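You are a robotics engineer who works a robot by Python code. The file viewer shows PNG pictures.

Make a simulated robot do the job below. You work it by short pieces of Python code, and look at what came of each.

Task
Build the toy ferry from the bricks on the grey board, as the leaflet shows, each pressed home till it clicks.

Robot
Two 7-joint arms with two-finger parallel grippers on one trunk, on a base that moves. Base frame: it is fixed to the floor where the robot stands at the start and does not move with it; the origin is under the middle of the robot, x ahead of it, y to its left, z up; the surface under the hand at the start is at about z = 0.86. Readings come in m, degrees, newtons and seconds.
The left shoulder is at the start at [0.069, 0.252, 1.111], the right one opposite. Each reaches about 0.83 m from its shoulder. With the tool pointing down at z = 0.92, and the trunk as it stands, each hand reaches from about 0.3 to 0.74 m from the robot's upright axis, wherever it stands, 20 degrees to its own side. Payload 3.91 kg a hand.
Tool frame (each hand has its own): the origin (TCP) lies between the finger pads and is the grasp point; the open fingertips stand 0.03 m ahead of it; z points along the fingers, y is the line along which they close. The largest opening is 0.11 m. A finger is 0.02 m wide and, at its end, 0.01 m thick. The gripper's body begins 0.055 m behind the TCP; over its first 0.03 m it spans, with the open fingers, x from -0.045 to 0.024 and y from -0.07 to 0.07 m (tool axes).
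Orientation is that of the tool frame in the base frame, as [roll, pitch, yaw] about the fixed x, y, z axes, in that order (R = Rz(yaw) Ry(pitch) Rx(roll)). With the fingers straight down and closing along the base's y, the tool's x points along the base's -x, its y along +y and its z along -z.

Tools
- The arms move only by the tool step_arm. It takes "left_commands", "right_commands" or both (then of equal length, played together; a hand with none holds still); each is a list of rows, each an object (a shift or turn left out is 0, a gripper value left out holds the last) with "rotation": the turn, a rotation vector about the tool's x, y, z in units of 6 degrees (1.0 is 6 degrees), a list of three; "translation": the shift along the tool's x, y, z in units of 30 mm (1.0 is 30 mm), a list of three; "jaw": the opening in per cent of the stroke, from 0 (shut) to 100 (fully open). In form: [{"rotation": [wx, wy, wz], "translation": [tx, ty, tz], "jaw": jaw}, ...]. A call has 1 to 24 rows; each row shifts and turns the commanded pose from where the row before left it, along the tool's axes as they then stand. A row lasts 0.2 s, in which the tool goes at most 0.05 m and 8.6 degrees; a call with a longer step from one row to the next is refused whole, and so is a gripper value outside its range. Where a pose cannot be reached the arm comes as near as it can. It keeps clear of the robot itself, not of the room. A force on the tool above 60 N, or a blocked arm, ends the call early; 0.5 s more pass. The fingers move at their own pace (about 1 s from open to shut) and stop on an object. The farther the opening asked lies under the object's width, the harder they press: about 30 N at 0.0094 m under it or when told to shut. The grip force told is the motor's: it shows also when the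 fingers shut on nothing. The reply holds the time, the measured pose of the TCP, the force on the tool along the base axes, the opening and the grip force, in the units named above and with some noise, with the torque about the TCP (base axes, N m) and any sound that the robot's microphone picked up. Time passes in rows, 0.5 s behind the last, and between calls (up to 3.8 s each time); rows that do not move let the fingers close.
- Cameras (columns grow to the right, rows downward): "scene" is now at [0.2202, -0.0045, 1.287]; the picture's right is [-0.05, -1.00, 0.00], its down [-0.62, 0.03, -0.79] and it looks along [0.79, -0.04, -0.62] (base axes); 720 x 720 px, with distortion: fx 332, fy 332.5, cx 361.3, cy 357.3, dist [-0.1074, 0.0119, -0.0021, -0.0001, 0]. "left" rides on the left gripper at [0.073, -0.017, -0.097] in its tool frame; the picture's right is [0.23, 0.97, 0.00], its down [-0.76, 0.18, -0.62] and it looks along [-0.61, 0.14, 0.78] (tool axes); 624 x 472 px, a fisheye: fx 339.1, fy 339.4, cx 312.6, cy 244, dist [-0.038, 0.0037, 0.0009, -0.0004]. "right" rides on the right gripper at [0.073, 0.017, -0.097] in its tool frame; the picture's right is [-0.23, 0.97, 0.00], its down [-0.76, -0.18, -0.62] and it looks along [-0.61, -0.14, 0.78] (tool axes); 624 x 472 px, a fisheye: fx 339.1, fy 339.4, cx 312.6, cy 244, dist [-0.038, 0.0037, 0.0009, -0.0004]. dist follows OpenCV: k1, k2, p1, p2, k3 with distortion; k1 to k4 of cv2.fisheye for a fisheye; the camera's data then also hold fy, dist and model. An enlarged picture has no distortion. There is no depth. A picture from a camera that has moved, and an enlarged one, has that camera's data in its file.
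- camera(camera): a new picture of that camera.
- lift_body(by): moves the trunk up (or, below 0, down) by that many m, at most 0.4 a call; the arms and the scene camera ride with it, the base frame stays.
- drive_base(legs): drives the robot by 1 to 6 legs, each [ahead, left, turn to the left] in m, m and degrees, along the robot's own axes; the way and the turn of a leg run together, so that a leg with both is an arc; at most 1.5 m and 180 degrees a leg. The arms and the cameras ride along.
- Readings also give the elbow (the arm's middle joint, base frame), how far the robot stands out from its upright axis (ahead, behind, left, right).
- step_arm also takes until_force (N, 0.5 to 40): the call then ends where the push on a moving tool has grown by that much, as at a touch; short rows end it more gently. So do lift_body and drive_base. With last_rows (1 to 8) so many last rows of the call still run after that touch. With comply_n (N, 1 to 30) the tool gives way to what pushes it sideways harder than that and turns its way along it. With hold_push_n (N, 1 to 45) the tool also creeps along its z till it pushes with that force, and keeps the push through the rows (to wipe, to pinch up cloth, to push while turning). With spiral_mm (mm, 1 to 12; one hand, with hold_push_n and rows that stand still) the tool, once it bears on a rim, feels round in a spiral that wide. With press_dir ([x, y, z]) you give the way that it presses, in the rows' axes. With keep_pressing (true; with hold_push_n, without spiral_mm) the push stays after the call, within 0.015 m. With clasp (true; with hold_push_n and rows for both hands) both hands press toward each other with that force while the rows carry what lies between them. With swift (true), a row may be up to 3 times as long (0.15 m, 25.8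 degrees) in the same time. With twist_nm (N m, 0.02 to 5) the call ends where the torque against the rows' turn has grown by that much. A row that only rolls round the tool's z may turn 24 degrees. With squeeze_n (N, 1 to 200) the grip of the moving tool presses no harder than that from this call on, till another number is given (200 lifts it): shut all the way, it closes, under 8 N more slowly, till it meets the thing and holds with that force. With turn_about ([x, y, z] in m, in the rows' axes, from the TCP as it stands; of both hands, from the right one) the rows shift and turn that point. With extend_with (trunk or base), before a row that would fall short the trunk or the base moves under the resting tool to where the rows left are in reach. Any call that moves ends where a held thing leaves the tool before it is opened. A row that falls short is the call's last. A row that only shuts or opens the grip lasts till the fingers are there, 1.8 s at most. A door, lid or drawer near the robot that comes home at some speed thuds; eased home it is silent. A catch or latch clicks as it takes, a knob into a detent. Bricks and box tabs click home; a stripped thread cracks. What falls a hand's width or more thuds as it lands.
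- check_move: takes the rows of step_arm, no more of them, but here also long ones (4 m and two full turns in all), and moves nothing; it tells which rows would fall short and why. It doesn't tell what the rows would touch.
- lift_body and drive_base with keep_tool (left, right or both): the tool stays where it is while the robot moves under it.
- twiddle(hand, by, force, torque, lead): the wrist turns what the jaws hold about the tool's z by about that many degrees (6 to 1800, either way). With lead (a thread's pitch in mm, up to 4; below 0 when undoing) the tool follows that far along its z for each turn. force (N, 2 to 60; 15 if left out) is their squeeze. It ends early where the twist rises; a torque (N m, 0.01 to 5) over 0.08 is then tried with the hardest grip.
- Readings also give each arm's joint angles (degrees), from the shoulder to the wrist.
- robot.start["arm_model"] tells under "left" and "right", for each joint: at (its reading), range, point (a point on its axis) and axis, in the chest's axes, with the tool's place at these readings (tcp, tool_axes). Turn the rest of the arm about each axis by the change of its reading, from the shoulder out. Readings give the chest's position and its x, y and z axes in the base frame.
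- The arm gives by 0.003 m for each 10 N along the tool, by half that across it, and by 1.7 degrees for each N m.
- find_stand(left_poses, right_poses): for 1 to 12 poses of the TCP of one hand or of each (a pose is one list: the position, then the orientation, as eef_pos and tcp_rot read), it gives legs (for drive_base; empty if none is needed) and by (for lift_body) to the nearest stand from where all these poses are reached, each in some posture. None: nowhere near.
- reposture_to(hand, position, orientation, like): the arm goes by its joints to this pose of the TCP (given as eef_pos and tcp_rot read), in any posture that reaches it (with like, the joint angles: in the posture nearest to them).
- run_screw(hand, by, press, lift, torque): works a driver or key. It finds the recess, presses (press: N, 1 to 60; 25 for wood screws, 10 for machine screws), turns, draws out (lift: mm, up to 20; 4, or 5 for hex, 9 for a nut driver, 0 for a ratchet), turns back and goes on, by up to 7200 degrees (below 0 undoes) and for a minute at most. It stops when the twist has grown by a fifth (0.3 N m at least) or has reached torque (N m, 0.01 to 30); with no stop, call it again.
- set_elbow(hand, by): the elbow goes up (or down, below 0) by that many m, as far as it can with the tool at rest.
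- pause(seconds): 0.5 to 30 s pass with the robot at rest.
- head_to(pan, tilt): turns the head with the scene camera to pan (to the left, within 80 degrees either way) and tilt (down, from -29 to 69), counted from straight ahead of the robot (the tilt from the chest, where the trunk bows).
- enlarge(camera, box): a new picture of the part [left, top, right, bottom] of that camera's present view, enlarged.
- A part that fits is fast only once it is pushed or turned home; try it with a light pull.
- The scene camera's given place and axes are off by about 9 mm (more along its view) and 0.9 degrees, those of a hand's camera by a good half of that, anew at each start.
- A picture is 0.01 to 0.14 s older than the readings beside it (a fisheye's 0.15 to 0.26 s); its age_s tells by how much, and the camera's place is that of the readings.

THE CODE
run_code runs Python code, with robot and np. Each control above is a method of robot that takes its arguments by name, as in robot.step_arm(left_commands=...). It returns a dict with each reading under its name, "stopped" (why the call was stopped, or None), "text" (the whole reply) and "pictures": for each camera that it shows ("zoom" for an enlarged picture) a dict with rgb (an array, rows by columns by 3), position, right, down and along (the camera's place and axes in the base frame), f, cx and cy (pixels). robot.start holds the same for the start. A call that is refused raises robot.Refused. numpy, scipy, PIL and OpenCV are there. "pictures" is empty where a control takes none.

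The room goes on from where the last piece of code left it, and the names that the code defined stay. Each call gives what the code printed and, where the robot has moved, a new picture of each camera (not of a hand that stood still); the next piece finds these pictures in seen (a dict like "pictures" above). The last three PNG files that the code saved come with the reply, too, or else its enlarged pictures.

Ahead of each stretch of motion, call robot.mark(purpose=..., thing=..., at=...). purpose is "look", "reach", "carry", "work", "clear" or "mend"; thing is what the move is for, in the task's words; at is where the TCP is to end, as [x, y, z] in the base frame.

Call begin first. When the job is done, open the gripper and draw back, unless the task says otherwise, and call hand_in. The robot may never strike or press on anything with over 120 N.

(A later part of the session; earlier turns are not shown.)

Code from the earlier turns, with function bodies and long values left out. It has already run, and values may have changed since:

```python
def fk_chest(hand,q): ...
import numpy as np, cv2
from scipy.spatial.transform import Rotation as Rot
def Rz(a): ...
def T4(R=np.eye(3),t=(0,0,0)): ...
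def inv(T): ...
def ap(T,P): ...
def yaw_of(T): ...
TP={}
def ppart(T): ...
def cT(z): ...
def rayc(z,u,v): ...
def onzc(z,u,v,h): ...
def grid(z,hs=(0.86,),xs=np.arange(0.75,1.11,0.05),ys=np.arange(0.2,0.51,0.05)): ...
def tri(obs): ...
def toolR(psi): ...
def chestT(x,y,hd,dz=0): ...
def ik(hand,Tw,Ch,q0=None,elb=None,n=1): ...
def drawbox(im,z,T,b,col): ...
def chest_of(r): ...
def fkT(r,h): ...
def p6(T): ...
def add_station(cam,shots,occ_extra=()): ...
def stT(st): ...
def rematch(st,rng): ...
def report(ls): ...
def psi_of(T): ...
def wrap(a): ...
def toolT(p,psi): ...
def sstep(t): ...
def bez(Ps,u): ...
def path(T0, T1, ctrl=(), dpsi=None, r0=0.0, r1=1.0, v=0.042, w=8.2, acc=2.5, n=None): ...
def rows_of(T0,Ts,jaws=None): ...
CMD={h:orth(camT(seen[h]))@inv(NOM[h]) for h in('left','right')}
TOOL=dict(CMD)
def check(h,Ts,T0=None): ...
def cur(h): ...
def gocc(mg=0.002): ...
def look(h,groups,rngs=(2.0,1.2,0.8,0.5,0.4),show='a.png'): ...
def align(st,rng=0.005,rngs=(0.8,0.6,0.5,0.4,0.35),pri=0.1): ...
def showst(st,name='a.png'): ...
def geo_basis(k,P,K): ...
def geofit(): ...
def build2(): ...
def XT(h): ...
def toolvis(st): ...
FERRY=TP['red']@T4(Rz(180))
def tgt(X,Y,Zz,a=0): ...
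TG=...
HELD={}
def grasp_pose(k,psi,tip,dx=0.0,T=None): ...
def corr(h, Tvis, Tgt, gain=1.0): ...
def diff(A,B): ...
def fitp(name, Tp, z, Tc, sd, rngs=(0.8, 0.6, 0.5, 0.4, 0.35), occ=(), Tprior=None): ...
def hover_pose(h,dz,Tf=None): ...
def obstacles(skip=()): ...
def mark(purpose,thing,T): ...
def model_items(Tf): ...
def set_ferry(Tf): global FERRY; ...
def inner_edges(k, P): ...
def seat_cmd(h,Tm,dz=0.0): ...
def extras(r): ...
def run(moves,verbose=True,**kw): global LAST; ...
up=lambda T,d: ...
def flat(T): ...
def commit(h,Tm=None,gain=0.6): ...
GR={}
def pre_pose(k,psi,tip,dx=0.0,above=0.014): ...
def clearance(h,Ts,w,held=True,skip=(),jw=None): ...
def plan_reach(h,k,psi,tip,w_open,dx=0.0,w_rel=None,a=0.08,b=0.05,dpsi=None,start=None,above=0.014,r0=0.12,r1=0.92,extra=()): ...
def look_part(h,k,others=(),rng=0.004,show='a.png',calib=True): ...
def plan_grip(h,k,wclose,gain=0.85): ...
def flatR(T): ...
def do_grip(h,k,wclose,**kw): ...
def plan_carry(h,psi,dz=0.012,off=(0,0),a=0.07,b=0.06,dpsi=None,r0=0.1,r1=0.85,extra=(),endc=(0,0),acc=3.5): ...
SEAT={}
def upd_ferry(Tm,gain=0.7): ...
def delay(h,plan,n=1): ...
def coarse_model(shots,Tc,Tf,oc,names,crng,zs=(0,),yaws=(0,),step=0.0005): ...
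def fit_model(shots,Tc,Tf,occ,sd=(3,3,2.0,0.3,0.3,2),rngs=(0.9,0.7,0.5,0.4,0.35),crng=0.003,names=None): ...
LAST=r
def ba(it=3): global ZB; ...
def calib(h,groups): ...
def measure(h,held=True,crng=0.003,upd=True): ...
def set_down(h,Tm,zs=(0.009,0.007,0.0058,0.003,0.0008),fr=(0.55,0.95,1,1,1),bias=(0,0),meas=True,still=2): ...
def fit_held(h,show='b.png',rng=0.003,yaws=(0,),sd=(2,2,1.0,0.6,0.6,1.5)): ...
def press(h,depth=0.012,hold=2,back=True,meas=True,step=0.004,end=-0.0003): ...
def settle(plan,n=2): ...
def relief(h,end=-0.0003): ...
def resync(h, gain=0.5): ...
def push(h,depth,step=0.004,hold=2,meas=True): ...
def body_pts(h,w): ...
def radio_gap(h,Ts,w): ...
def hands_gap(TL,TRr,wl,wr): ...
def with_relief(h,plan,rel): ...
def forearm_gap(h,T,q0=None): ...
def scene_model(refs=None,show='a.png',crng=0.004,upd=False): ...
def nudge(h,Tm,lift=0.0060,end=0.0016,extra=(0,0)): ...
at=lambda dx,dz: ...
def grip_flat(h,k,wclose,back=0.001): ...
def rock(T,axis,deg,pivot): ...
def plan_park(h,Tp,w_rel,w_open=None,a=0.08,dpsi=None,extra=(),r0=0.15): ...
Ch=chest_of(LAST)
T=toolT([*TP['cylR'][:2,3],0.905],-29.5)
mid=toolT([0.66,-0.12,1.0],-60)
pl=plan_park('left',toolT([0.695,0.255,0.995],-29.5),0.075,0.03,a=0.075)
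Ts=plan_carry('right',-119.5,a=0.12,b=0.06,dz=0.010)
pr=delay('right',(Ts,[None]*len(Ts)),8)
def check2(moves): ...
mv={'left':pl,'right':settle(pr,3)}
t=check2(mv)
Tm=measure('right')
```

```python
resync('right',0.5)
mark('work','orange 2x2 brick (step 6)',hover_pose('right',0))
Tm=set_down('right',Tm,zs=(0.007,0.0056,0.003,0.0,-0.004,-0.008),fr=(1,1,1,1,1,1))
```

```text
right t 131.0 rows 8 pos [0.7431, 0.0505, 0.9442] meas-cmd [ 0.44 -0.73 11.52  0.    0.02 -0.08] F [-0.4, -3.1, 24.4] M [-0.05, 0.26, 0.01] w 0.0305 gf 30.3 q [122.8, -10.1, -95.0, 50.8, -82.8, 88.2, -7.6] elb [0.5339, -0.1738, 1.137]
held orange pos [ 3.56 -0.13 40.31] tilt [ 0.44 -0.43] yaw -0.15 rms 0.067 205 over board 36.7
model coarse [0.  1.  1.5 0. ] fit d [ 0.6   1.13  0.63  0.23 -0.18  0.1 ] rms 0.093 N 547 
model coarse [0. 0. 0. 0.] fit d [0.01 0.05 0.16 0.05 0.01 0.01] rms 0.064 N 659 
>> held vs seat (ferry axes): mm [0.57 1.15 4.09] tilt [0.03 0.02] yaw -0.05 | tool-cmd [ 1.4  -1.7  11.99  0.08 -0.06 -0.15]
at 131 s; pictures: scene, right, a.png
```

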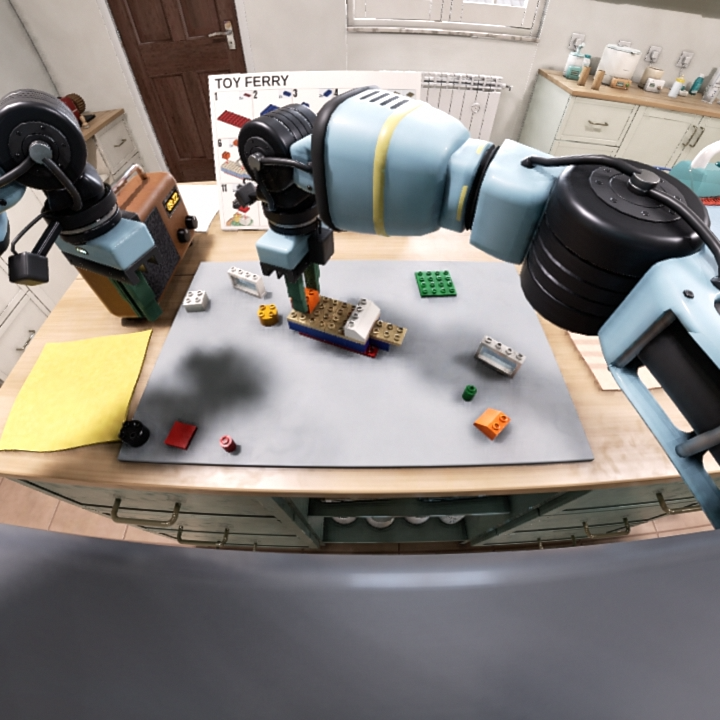

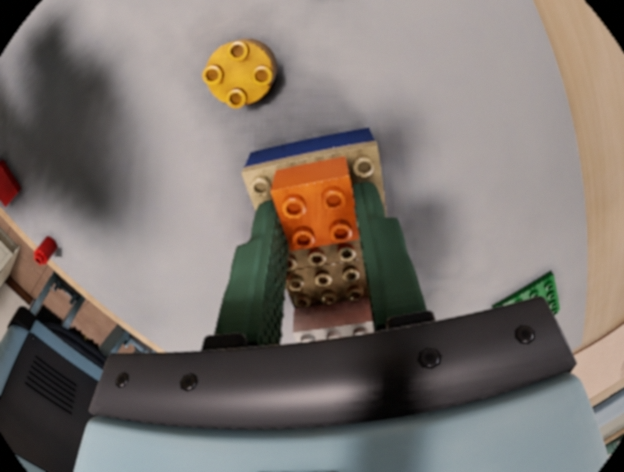

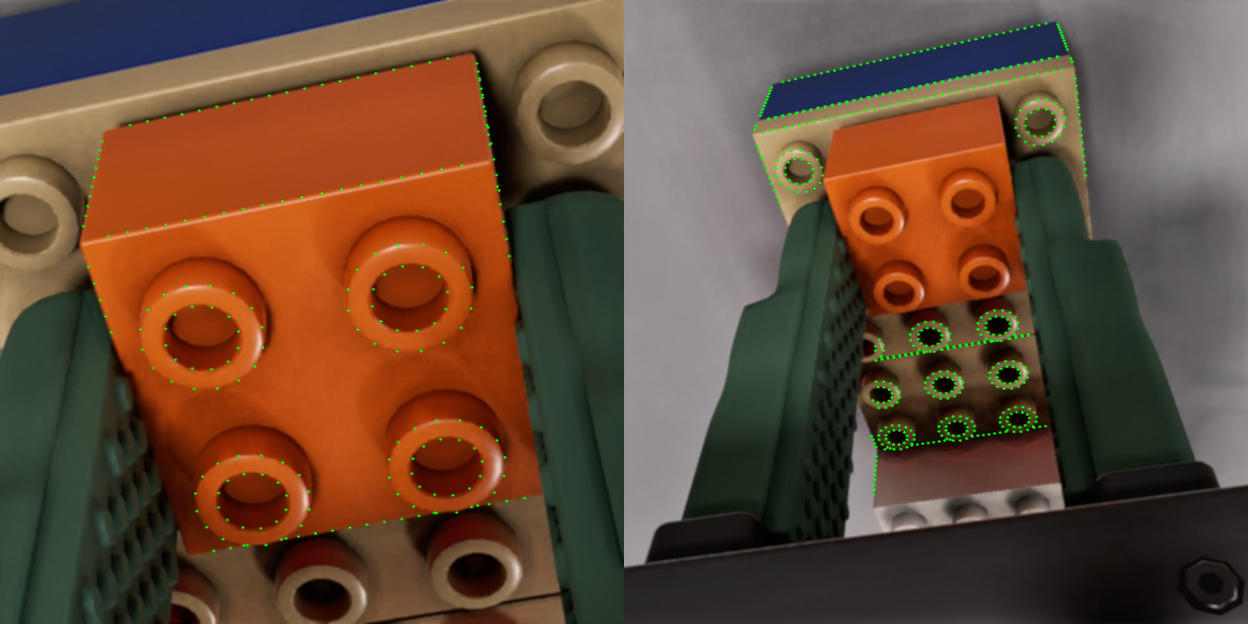

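```python
def rehover(h,Tm,lift=0.0062,gain=1.0):
    cur(h); want=hover_pose(h,0,Tm); d=(want[:3,3]-TOOL[h][:3,3])*gain; dpsi=wrap(psi_of(want)-psi_of(TOOL[h]))
    S0=SEAT[h]; S=S0.copy(); S[:2,3]+=d[:2]; S[:3,:3]=Rz(dpsi)@S[:3,:3]; SEAT[h]=S
    z0=CMD[h][2,3]-S0[2,3]; n=int(np.ceil((lift-z0)/0.005)); Ts=[up(S0,x) for x in np.linspace(z0,lift,n+1)[1:]]+[up(S,lift)]*3
    r=run({h:(Ts,None)}); return measure(h)
mark('mend','orange 2x2 brick (step 6)',SEAT['right'])
Tm=rehover('right',Tm)
```

```text
right t 132.3 rows 6 pos [0.7409, 0.0516, 0.9471] meas-cmd [-1.05 -0.69  0.22 -0.14 -0.02 -0.13] F [0.6, -1.1, -0.6] M [-0.02, -0.03, 0.01] w 0.0305 gf 29.9 q [123.2, -9.9, -94.8, 51.7, -82.7, 88.4, -7.0] elb [0.5314, -0.1763, 1.1403]
held orange pos [ 3.55 -0.16 40.31] tilt [ 0.45 -0.38] yaw -0.15 rms 0.069 205 over board 37.1
model coarse [ 0.5  0.  -1.5  0. ] fit d [ 0.42  0.29 -1.16  0.22 -0.11  0.11] rms 0.099 N 566 
model coarse [0. 0. 0. 0.] fit d [ 0.02  0.04  0.18  0.03 -0.    0.01] rms 0.062 N 570 
>> held vs seat (ferry axes): mm [-0.1  -0.59  6.22] tilt [-0.16 -0.03] yaw -0.21 | tool-cmd [ 0.65 -1.33 -1.78 -0.06 -0.06 -0.28]
at 132 s; pictures: scene, a.png
```

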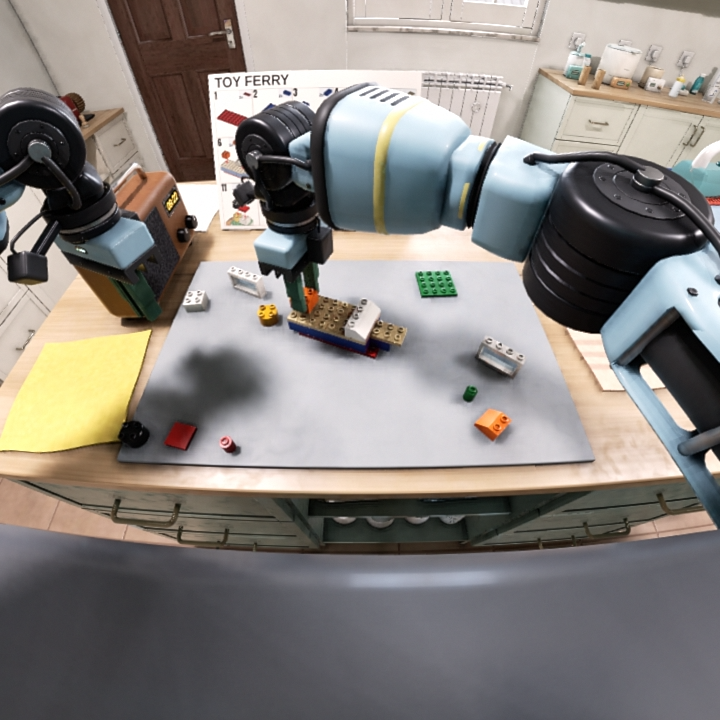

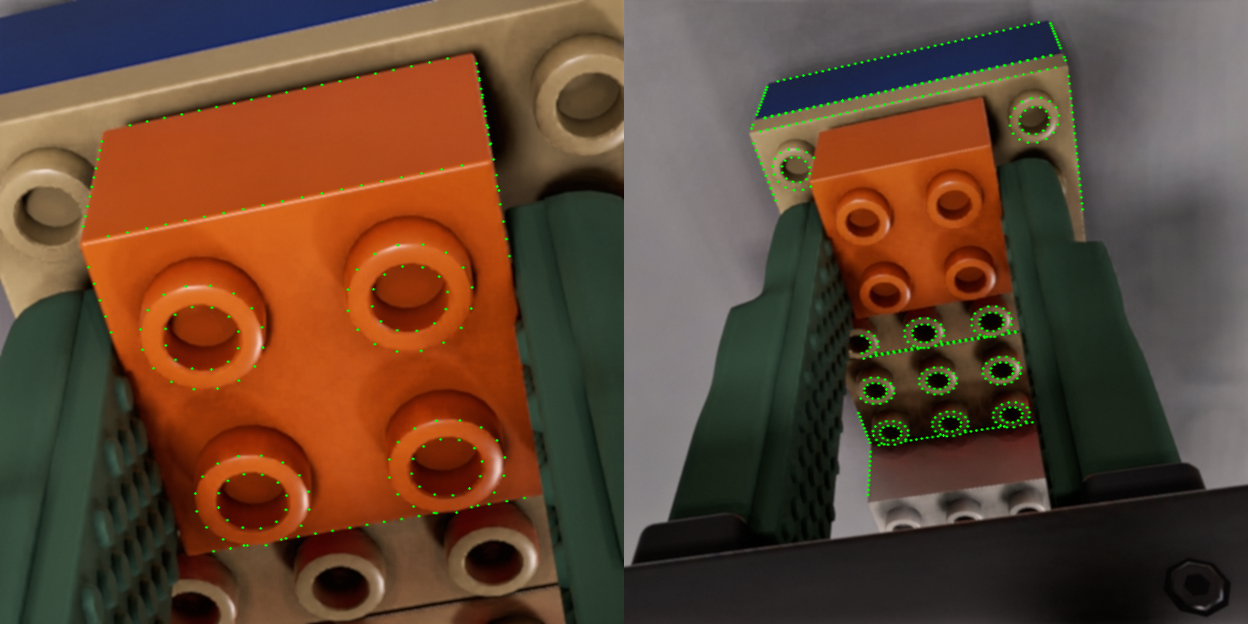

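```python
Tm=set_down('right',Tm,zs=(0.0056,0.0036,0.0014),fr=(1,1,1),bias=(0,-0.00012))
```

```text
right t 133.4 rows 5 pos [0.7424, 0.0524, 0.9437] meas-cmd [ 0.1   0.56  1.65 -0.34 -0.06  0.06] F [0.5, -0.2, 3.4] M [0.01, -0.01, -0.04] w 0.0305 gf 29.9 q [122.9, -10.0, -95.0, 51.4, -82.9, 88.1, -7.6] elb [0.5325, -0.177, 1.1394]
held orange pos [ 3.56 -0.16 40.31] tilt [ 0.43 -0.38] yaw -0.13 rms 0.068 205 over board 35.7
model coarse [-2.  -0.5  0.   0. ] fit d [-2.02 -0.33  0.22  0.19 -0.06  0.15] rms 0.094 N 551 
model coarse [0. 0. 0. 0.] fit d [ 0.04 -0.02  0.01 -0.    0.07 -0.03] rms 0.066 N 620 
>> held vs seat (ferry axes): mm [-0.05  0.1   3.47] tilt [-0.11 -0.18] yaw 0.22 | tool-cmd [ 1.35  0.71  1.63 -0.13 -0.17  0.04]
at 133 s; pictures: scene, right, a.png
```

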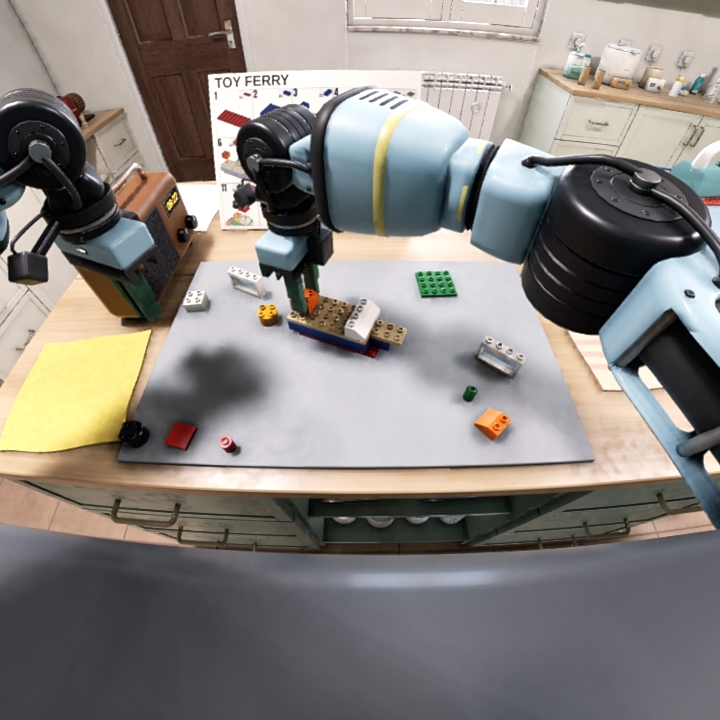

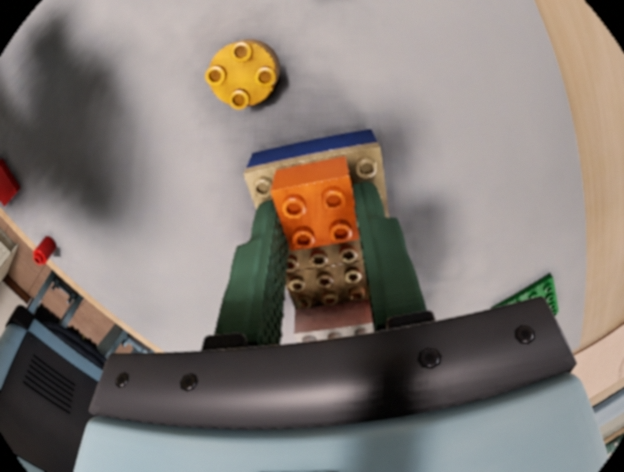

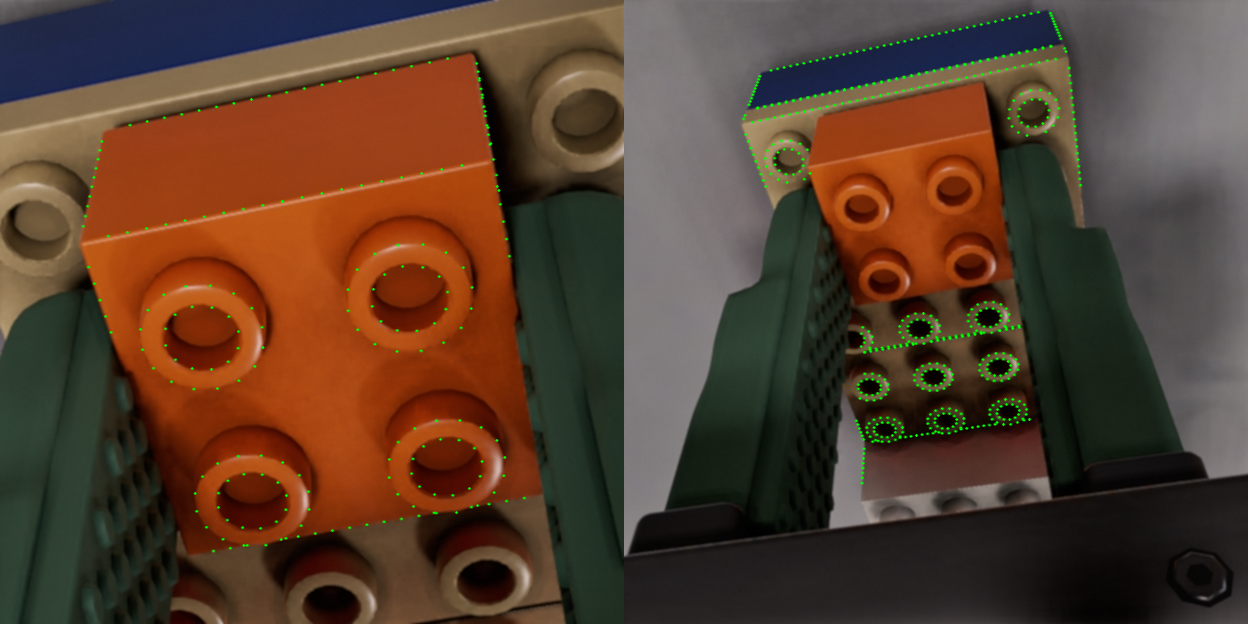

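```python
mark('work','orange 2x2 brick (step 6)',SEAT['right'])
Tm=push('right',0.008,step=0.0035)
```

```text
** stopped: None ['heard: click']
right t 134.5 rows 5 pos [0.7418, 0.0514, 0.9403] meas-cmd [-0.5  -0.44  7.65 -0.21 -0.25  0.06] F [0.6, 0.0, 16.6] M [-0.18, -0.09, 0.01] w 0.0305 gf 29.9 q [122.5, -10.0, -95.1, 51.4, -83.2, 87.7, -7.5] elb [0.5352, -0.1742, 1.1363]
mean force [-0.24, -0.52, 15.56]
held orange pos [ 3.49 -0.18 40.43] tilt [ 0.44 -0.39] yaw -0.12 rms 0.072 205 over board 32.4
model coarse [-0.5 -0.5  0.   0. ] fit d [-0.48 -0.36  0.48  0.19 -0.07 -0.04] rms 0.111 N 544 
model coarse [0. 0. 0. 0.] fit d [ 0.04  0.01  0.09 -0.01  0.04 -0.01] rms 0.064 N 636 
>> held vs seat (ferry axes): mm [ 0.02  0.03 -0.15] tilt [-0.01 -0.37] yaw 0.1 | tool-cmd [ 0.95  0.53  7.81 -0.16 -0.34 -0.17]
at 135 s; pictures: scene, right, a.png
```

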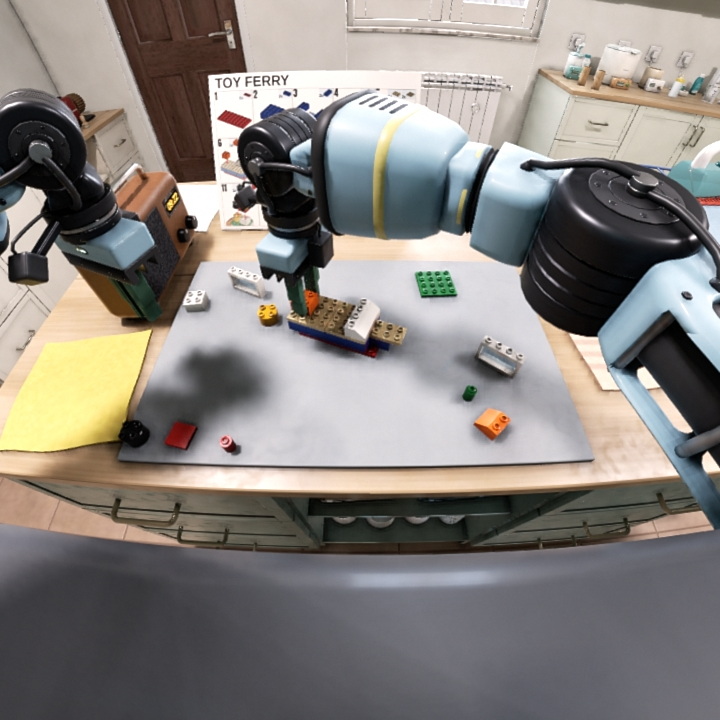

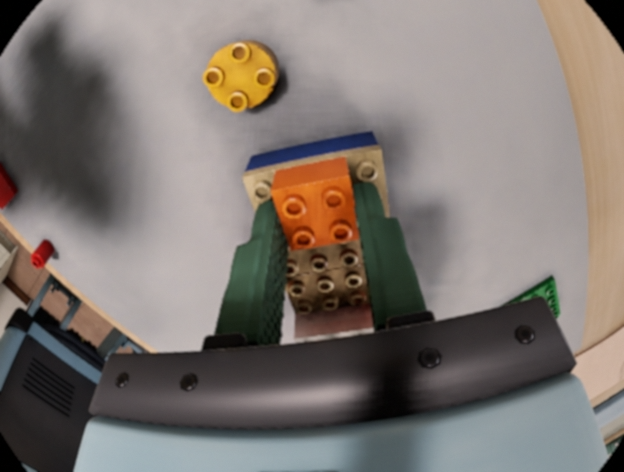

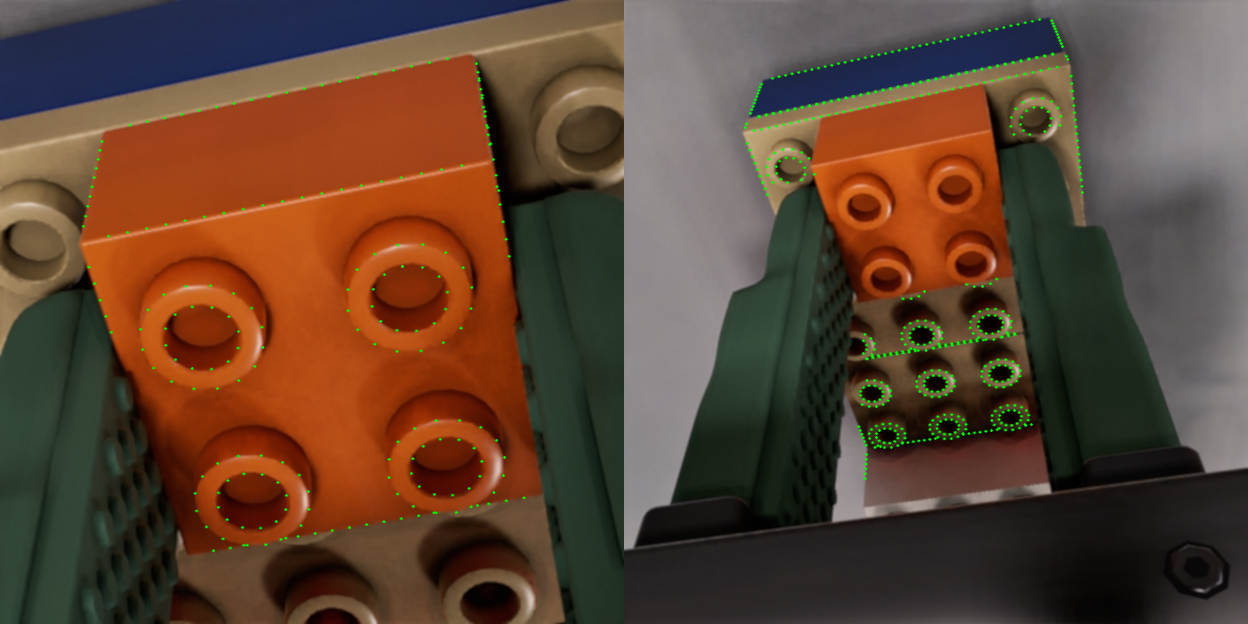

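```python
def next_reach(h,k,psi,tip,w_open,w_rel,thing,**kw):
    rel=relief(h); p=with_relief(h,plan_reach(h,k,psi,tip,w_open,w_rel=w_rel,start=rel[-1],**kw),rel); return p
commit('right')
pr=next_reach('right','slopeO',yaw_of(TP['slopeO'])-180,0.0065,0.05,0.041,'',dx=-0.004,a=0.07,b=0.07)
mark('reach','orange slope (step 7)',grasp_pose('slopeO',*GR['slopeO']))
r=run({'right':settle(pr,3)})
look_part('right','slopeO',[['cylG']]); resync('right',0.5)
```

```text
rows 14 clear 0:tanB 3:orange 3:orange 3:orange 19:orange 35:slopeW 38:slopeW 40:slopeW 57:tan23 64:cylG 53:cylG 38:slopeO 23:slopeO 16:slopeO
every row is in reach
right t 138.4 rows 18 pos [0.5227, -0.1776, 0.9368] meas-cmd [ 0.04 -0.26  1.62  0.06 -0.08  0.01] F [0.0, 0.0, 0.1] M [-0.03, -0.03, 0.0] w 0.0502 gf 0.2 q [130.0, 45.6, -100.0, 131.0, -85.2, 83.3, 42.9] elb [0.4234, -0.4679, 1.1607]
part slopeO seen-map [ 0.92  0.02 -1.11 -0.02 -0.03 -0.05] rms 0.055 203 | tool-cmd [ 0.64 -0.48  0.28  0.12 -0.23 -0.19]
coarse [-0.4  1.3 -0.3 -0.2  0.1 -0.2] [('slopeO', 0.1), ('cylG', 0.1)]
free station offset [-0.44  1.36 -0.28 -0.12  1.37 -3.45] [('slopeO', 0.06), ('cylG', 0.05)]
at 138 s; pictures: scene, right, a.png
```

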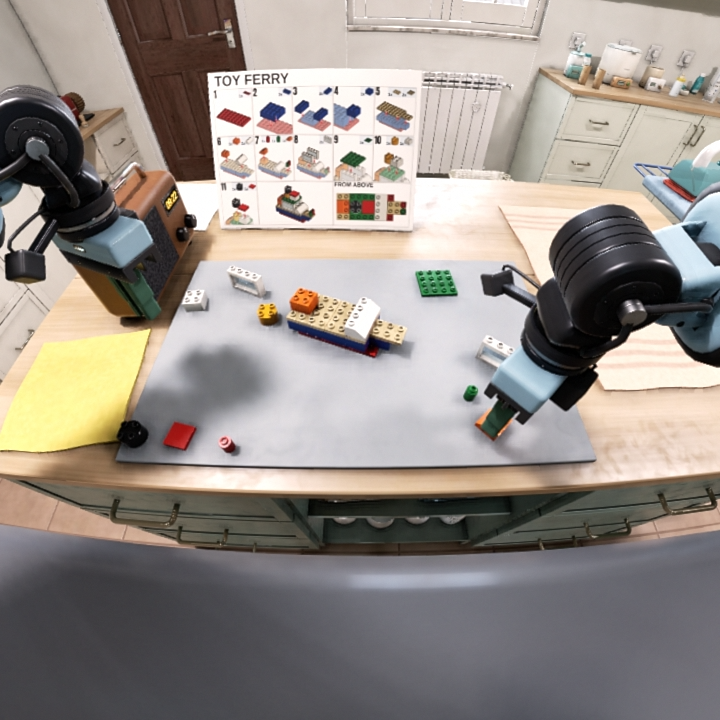

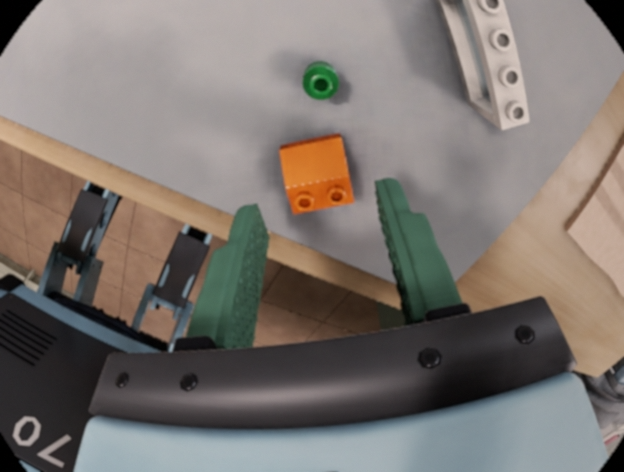

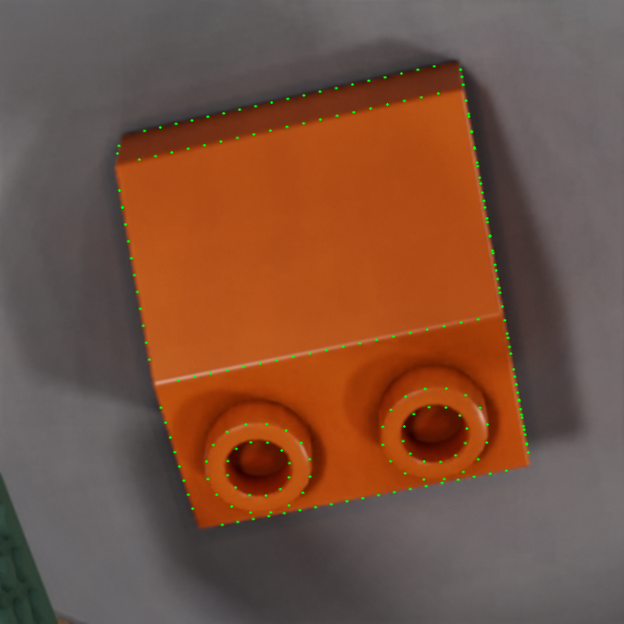

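```python
r=do_grip('right','slopeO',0.018)
assert 0.028<r['right_grip_width']<0.033 and r['right_grasp_force']>25
Ts=plan_carry('right',-119.5,a=0.12,b=0.05,dz=0.009)
print(hands_gap([CMD['left']],Ts,0.01,0.031))
mark('carry','orange slope (step 7)',hover_pose('right',0))
r=run({'right':settle((Ts,None),4)})
Tm=measure('right')
```

```text
grip clear 13:slopeO 8:slopeO 9:slopeO 9:slopeO
right t 140.0 rows 5 pos [0.5234, -0.1768, 0.905] meas-cmd [ 0.12  0.16  1.6   0.14 -0.03  0.39] F [0.2, 0.2, 0.0] M [0.0, 0.0, 0.01] w 0.0305 gf 29.7 q [127.4, 44.8, -103.4, 130.9, -90.1, 80.4, 43.2] elb [0.4278, -0.468, 1.1449]
held slopeO pos [ 3.13  0.52 36.33] tilt [ 0.05 -0.06] yaw 0.45 rms 0.063 142 over board 0.3
rows 13 clear 20:cylG 20:cylG 18:cylG 32:cylG 54:cylG 63:tan23 50:slopeW 43:slopeW 41:slopeW 35:orange 24:orange 10:orange 4:orange
every row is in reach
[308, 308, 299, 268, 232, 196, 161, 130, 107, 87, 83, 83, 83]
right t 143.5 rows 17 pos [0.7423, 0.0538, 0.964] meas-cmd [-0.87  0.9  -0.21 -0.13  0.18  0.04] F [1.0, 0.2, -0.1] M [-0.01, -0.03, 0.03] w 0.0304 gf 29.4 q [125.3, -10.7, -95.1, 50.2, -80.7, 89.6, -8.3] elb [0.5319, -0.1734, 1.156]
held slopeO pos [ 3.15 -0.27 36.3 ] tilt [ 0.02 -0.11] yaw -0.24 rms 0.06 148 over board 59.8
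model coarse [ 0.  -0.5  0.   0. ] fit d [-0.12 -0.7   0.56  0.01 -0.19  0.02] rms 0.109 N 732 
model coarse [0. 0. 0. 0.] fit d [-0.04  0.08  0.15  0.07  0.09  0.01] rms 0.069 N 739 
>> held vs seat (ferry axes): mm [-0.39  0.02  7.97] tilt [0.06 0.07] yaw 0.47 | tool-cmd [ 0.42  0.55 -0.46  0.04  0.1  -0.2 ]
at 144 s; pictures: scene, right, b.png, a.png
```

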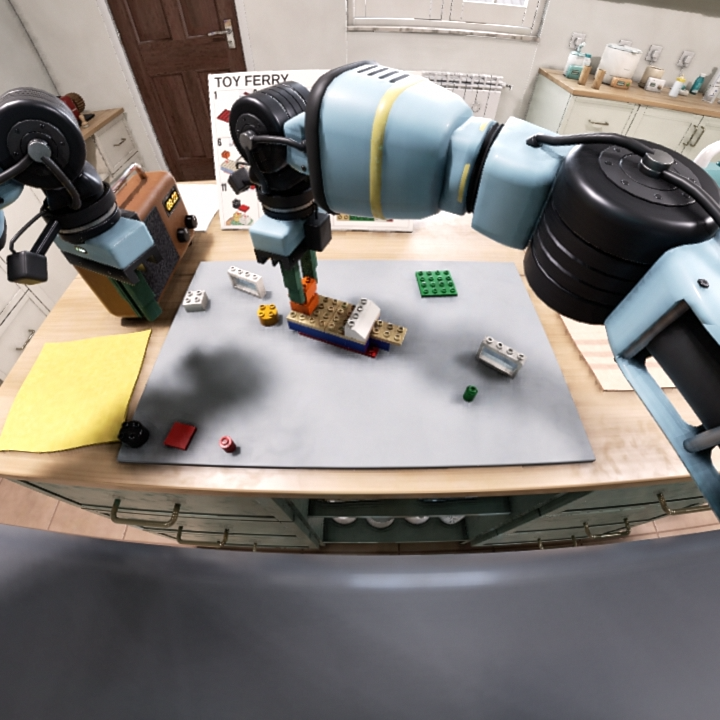

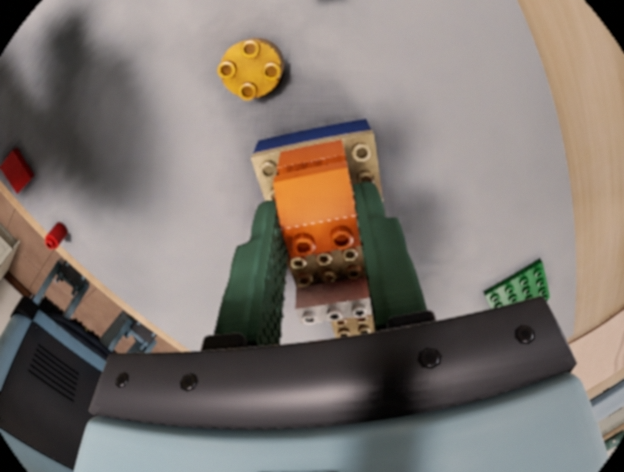

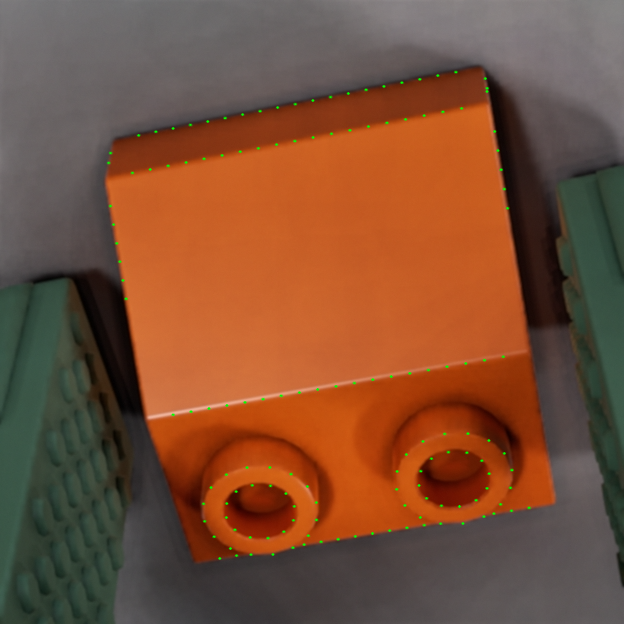

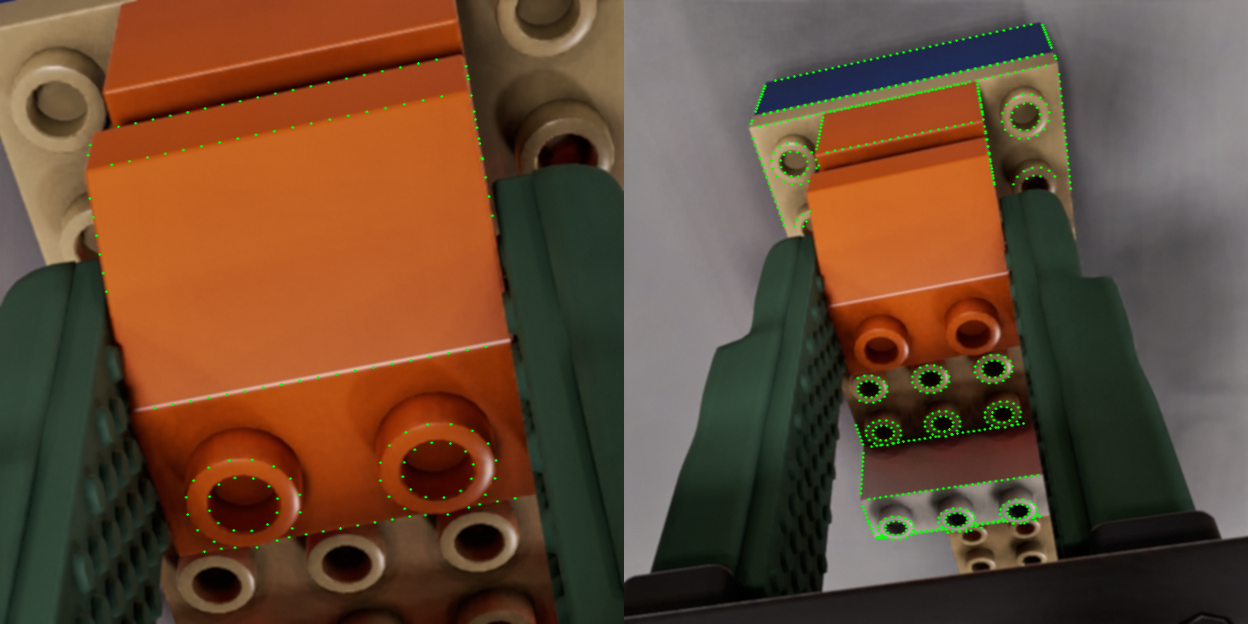

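```python
def offs(h,Tm):
    k,H=HELD[h]; E=inv(Tm@TG[k])@TOOL[h]@H; return TG[k][:3,:3]@E[:3,3]*1000
def heard(r): return 'click' in r['text']
def place(h,Tm,depth,thing,zs=(0.0062,0.0052,0.0034,0.0014),fr=(1,1,1,1),bias=(0,0),tol=0.45):
    resync(h,0.5); Tm=set_down(h,Tm,zs=zs,fr=fr,bias=bias); o=offs(h,Tm)
    if np.hypot(o[0],o[1])<tol and o[2]<3.95:
        mark('work',thing,SEAT[h]); Tm=push(h,depth,step=0.0035)
    else: print('NOT ENTERED, no press')
    return Tm
Tm=place('right',Tm,0.008,'orange slope (step 7)')
```

```text
right t 144.8 rows 6 pos [0.7431, 0.0531, 0.9579] meas-cmd [ 0.3   0.27  0.41 -0.07  0.09 -0.07] F [0.1, -0.6, 4.4] M [-0.01, -0.02, 0.02] w 0.0304 gf 30.4 q [124.9, -10.6, -95.3, 50.4, -81.0, 89.1, -7.7] elb [0.5345, -0.1702, 1.1507]
held slopeO pos [ 3.24 -0.17 36.11] tilt [ 0.03 -0.22] yaw -0.31 rms 0.072 148 over board 54.5
model coarse [-1.5  0.   0.   0. ] fit d [-1.15 -0.06 -0.19  0.05 -0.15  0.08] rms 0.093 N 620 
model coarse [0. 0. 0. 0.] fit d [-0.03  0.04  0.14  0.03  0.08  0.01] rms 0.064 N 623 
>> held vs seat (ferry axes): mm [-0.17 -0.    3.41] tilt [ 0.04 -0.12] yaw -0.03 | tool-cmd [ 1.09  1.3   0.8   0.12 -0.   -0.19]
** stopped: None ['heard: click']
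right t 145.9 rows 5 pos [0.7423, 0.0535, 0.9553] meas-cmd [-0.5   0.67  7.21  0.22 -0.19  0.03] F [0.4, -0.9, 16.7] M [0.05, 0.01, 0.01] w 0.0304 gf 30.1 q [124.5, -10.5, -95.4, 50.6, -81.3, 88.6, -7.7] elb [0.5329, -0.1708, 1.1458]
mean force [0.12, -0.52, 16.21]
held slopeO pos [ 3.31 -0.08 35.44] tilt [ 1.01 -0.27] yaw -0.47 rms 0.033 149 over board 52.8
model coarse [-1.   0.   1.5  0. ] fit d [-0.41 -0.11  0.86  0.12 -0.25 -0.04] rms 0.113 N 610 
model coarse [0. 0. 0. 0.] fit d [ 0.08 -0.    0.14  0.02 -0.05 -0.01] rms 0.067 N 904 
>> held vs seat (ferry axes): mm [-0.26  0.1   0.94] tilt [-0.51 -0.25] yaw 0.12 | tool-cmd [ 0.96  1.33  7.83  0.21 -0.21 -0.28]
at 146 s; pictures: scene, right, a.png
```

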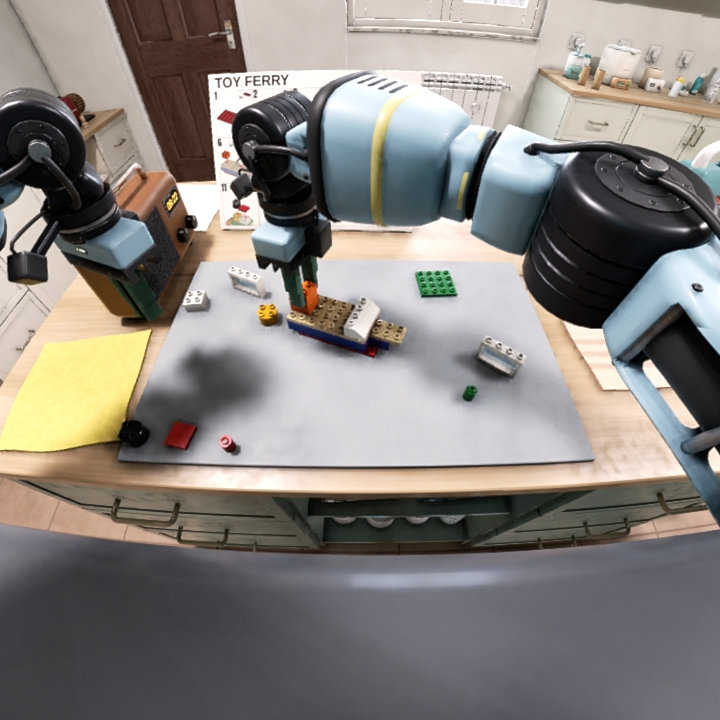

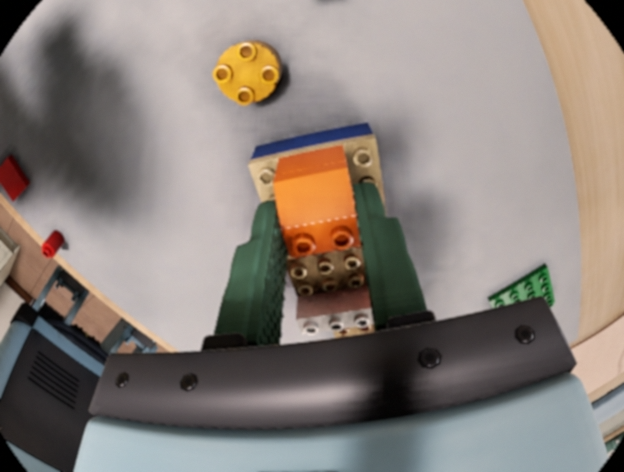

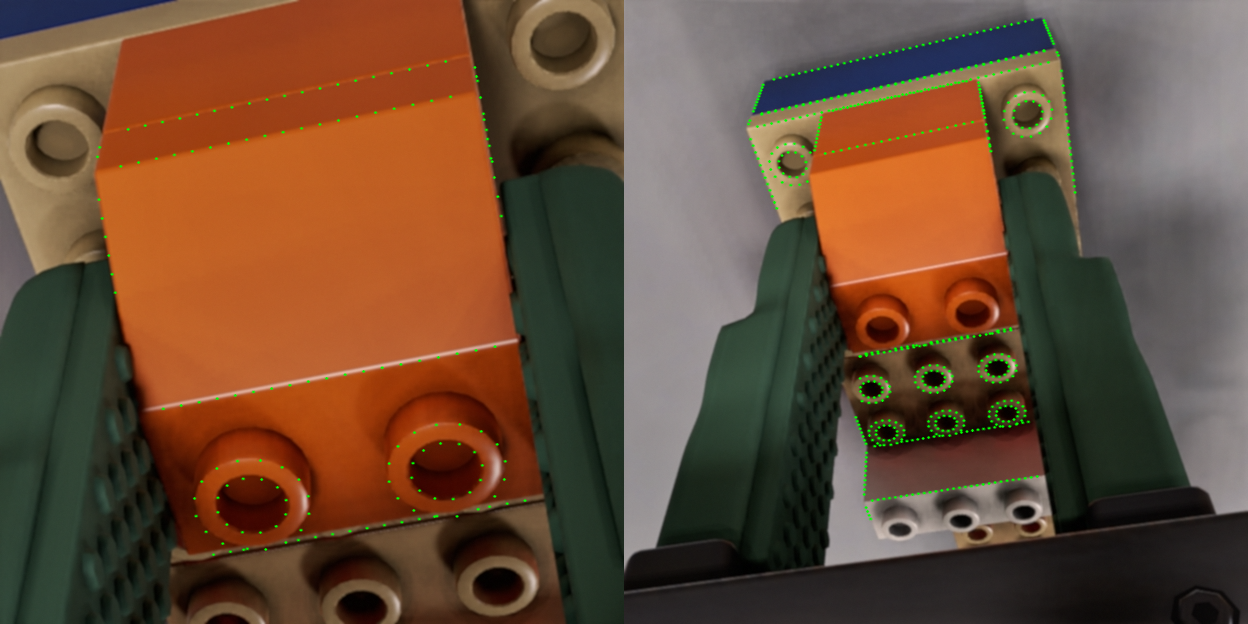

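```python
commit('right')
pr=next_reach('right','cylR',-55,0.0095,0.034,0.041,'',a=0.05,b=0.07)
print(hands_gap([CMD['left']],pr[0],0.01,0.04))
def hold_pose(tilt,dz=0.0):
    # shut fingers, leaning aft; their rear edge rests on the orange slope's studs
    R=Rot.from_rotvec(FERRY[:3,1]*np.radians(-tilt)).as_matrix()@toolT([0,0,0],wrap(yaw_of(FERRY)+90))[:3,:3]
    c=ap(FERRY,[-0.056,0,0.0747+dz]); sgn=np.sign(R[:,1]@FERRY[:3,0]); edge=np.array([0,-sgn*0.007,0.032])
    return T4(R,c-R@edge)
for tilt in(0,10,18,25):
    Hh=hold_pose(tilt); Rb=toolT(ap(FERRY,[0.088,0.008,0.032+0.039]),wrap(yaw_of(FERRY)+90))
    t=robot.check_move(left_commands=rows_of(CMD['left'],[CMD['left'],CMD['left'],up(Hh,0.03),Hh]),right_commands=rows_of(CMD['right'],[up(CMD['right'],0.05),up(Rb,0.08),up(Rb,0.05),Rb]))['text']
    print(tilt,(Hh[:3,2]@FERRY[:3,0]).round(2),hands_gap([Hh],[Rb],0.0,0.016),t)
```

```text
rows 14 clear 4:slopeO 4:slopeO 3:slopeO 0:slopeO 12:slopeO 20:slopeO 37:slopeO 58:slopeO 79:slopeO 70:cylR 57:cylR 40:cylR 23:cylR 16:cylR
every row is in reach
[83, 83, 83, 83, 70, 27, 7, 1, 2, 4, 12, 16, 40, 49, 49]
0 0.0 [17] every row is in reach
10 0.17 [30] every row is in reach
18 0.31 [44] every row is in reach
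25 0.42 [57] every row is in reach
at 146 s; pictures: scene
```

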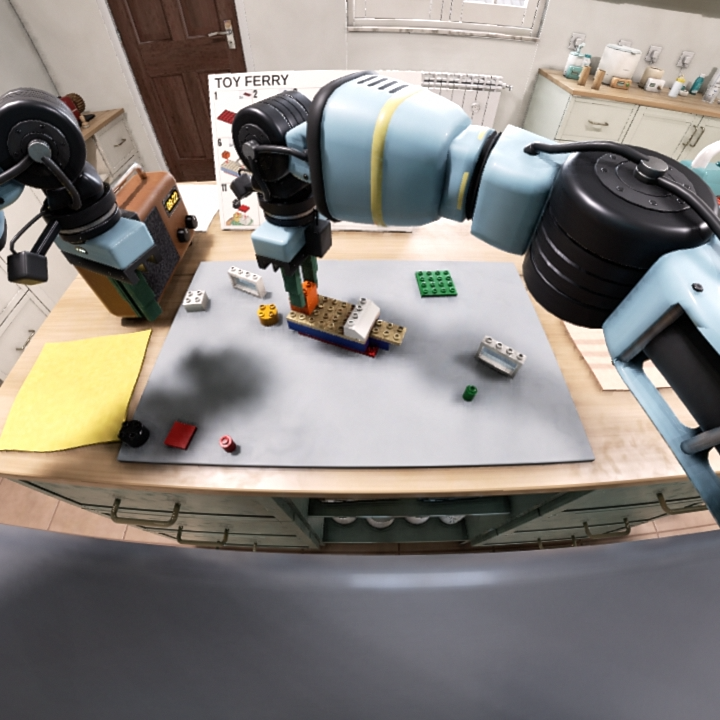

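```python
pr=next_reach('right','cylR',-45,0.0095,0.034,0.042,'',a=0.065,b=0.05,extra=[[0.62,0.01,1.0],[0.535,0.08,0.99]],r0=0.1,r1=0.8)
print(hands_gap([CMD['left']],pr[0],0.01,0.04))
```

```text
rows 16 clear 4:slopeO 4:slopeO 4:slopeO 3:slopeO 17:slopeO 26:slopeO 31:slopeO 44:slopeO 59:slopeO 75:slopeO 92:slopeW 86:cylR 64:cylR 41:cylR 23:cylR 15:cylR
every row is in reach
[83, 83, 83, 83, 79, 54, 37, 35, 27, 33, 40, 62, 69, 68, 56, 48, 49]
at 146 s; pictures: scene
```

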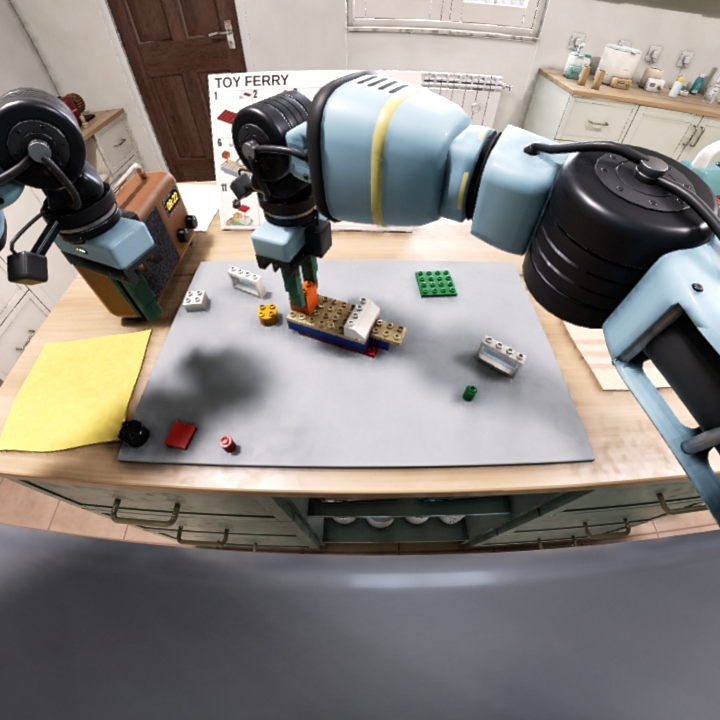

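```python
pr=next_reach('right','cylR',-45,0.0095,0.034,0.042,'',a=0.06,b=0.045,extra=[[0.64,-0.05,1.0],[0.525,0.06,0.98]],r0=0.17,r1=0.85)
g=hands_gap([CMD['left']],pr[0],0.01,0.04); print(g); assert min(g)>35
mark('reach','red round 1x1 lamp (step 7)',grasp_pose('cylR',*GR['cylR']))
r=run({'right':settle(pr,3)})
look_part('right','cylR',calib=False); resync('right',0.5)
```

```text
rows 17 clear 4:slopeO 4:slopeO 4:slopeO 3:slopeO 15:slopeO 28:slopeO 36:slopeO 45:slopeW 49:slopeW 59:slopeW 75:slopeW 93:slopeW 76:cylR 55:cylR 37:cylR 22:cylR 15:cylR
every row is in reach
[83, 83, 83, 83, 82, 72, 57, 55, 52, 49, 52, 59, 76, 75, 73, 58, 48, 49]
right t 150.8 rows 21 pos [0.5404, 0.1639, 0.9359] meas-cmd [ 0.54  1.19  0.72  0.14  0.14 -0.3 ] F [-0.2, 1.0, -0.2] M [-0.03, -0.03, 0.0] w 0.0335 gf 0.0 q [116.6, -15.5, -86.9, 86.2, -91.9, 93.5, -41.2] elb [0.5313, -0.1451, 1.1098]
part cylR seen-map [-0.54 -0.56  0.69  0.06  0.02 -0.  ] rms 0.094 99 | tool-cmd [-0.64  0.74  1.31  0.07  0.21 -0.38]
at 151 s; pictures: scene, right, a.png
```

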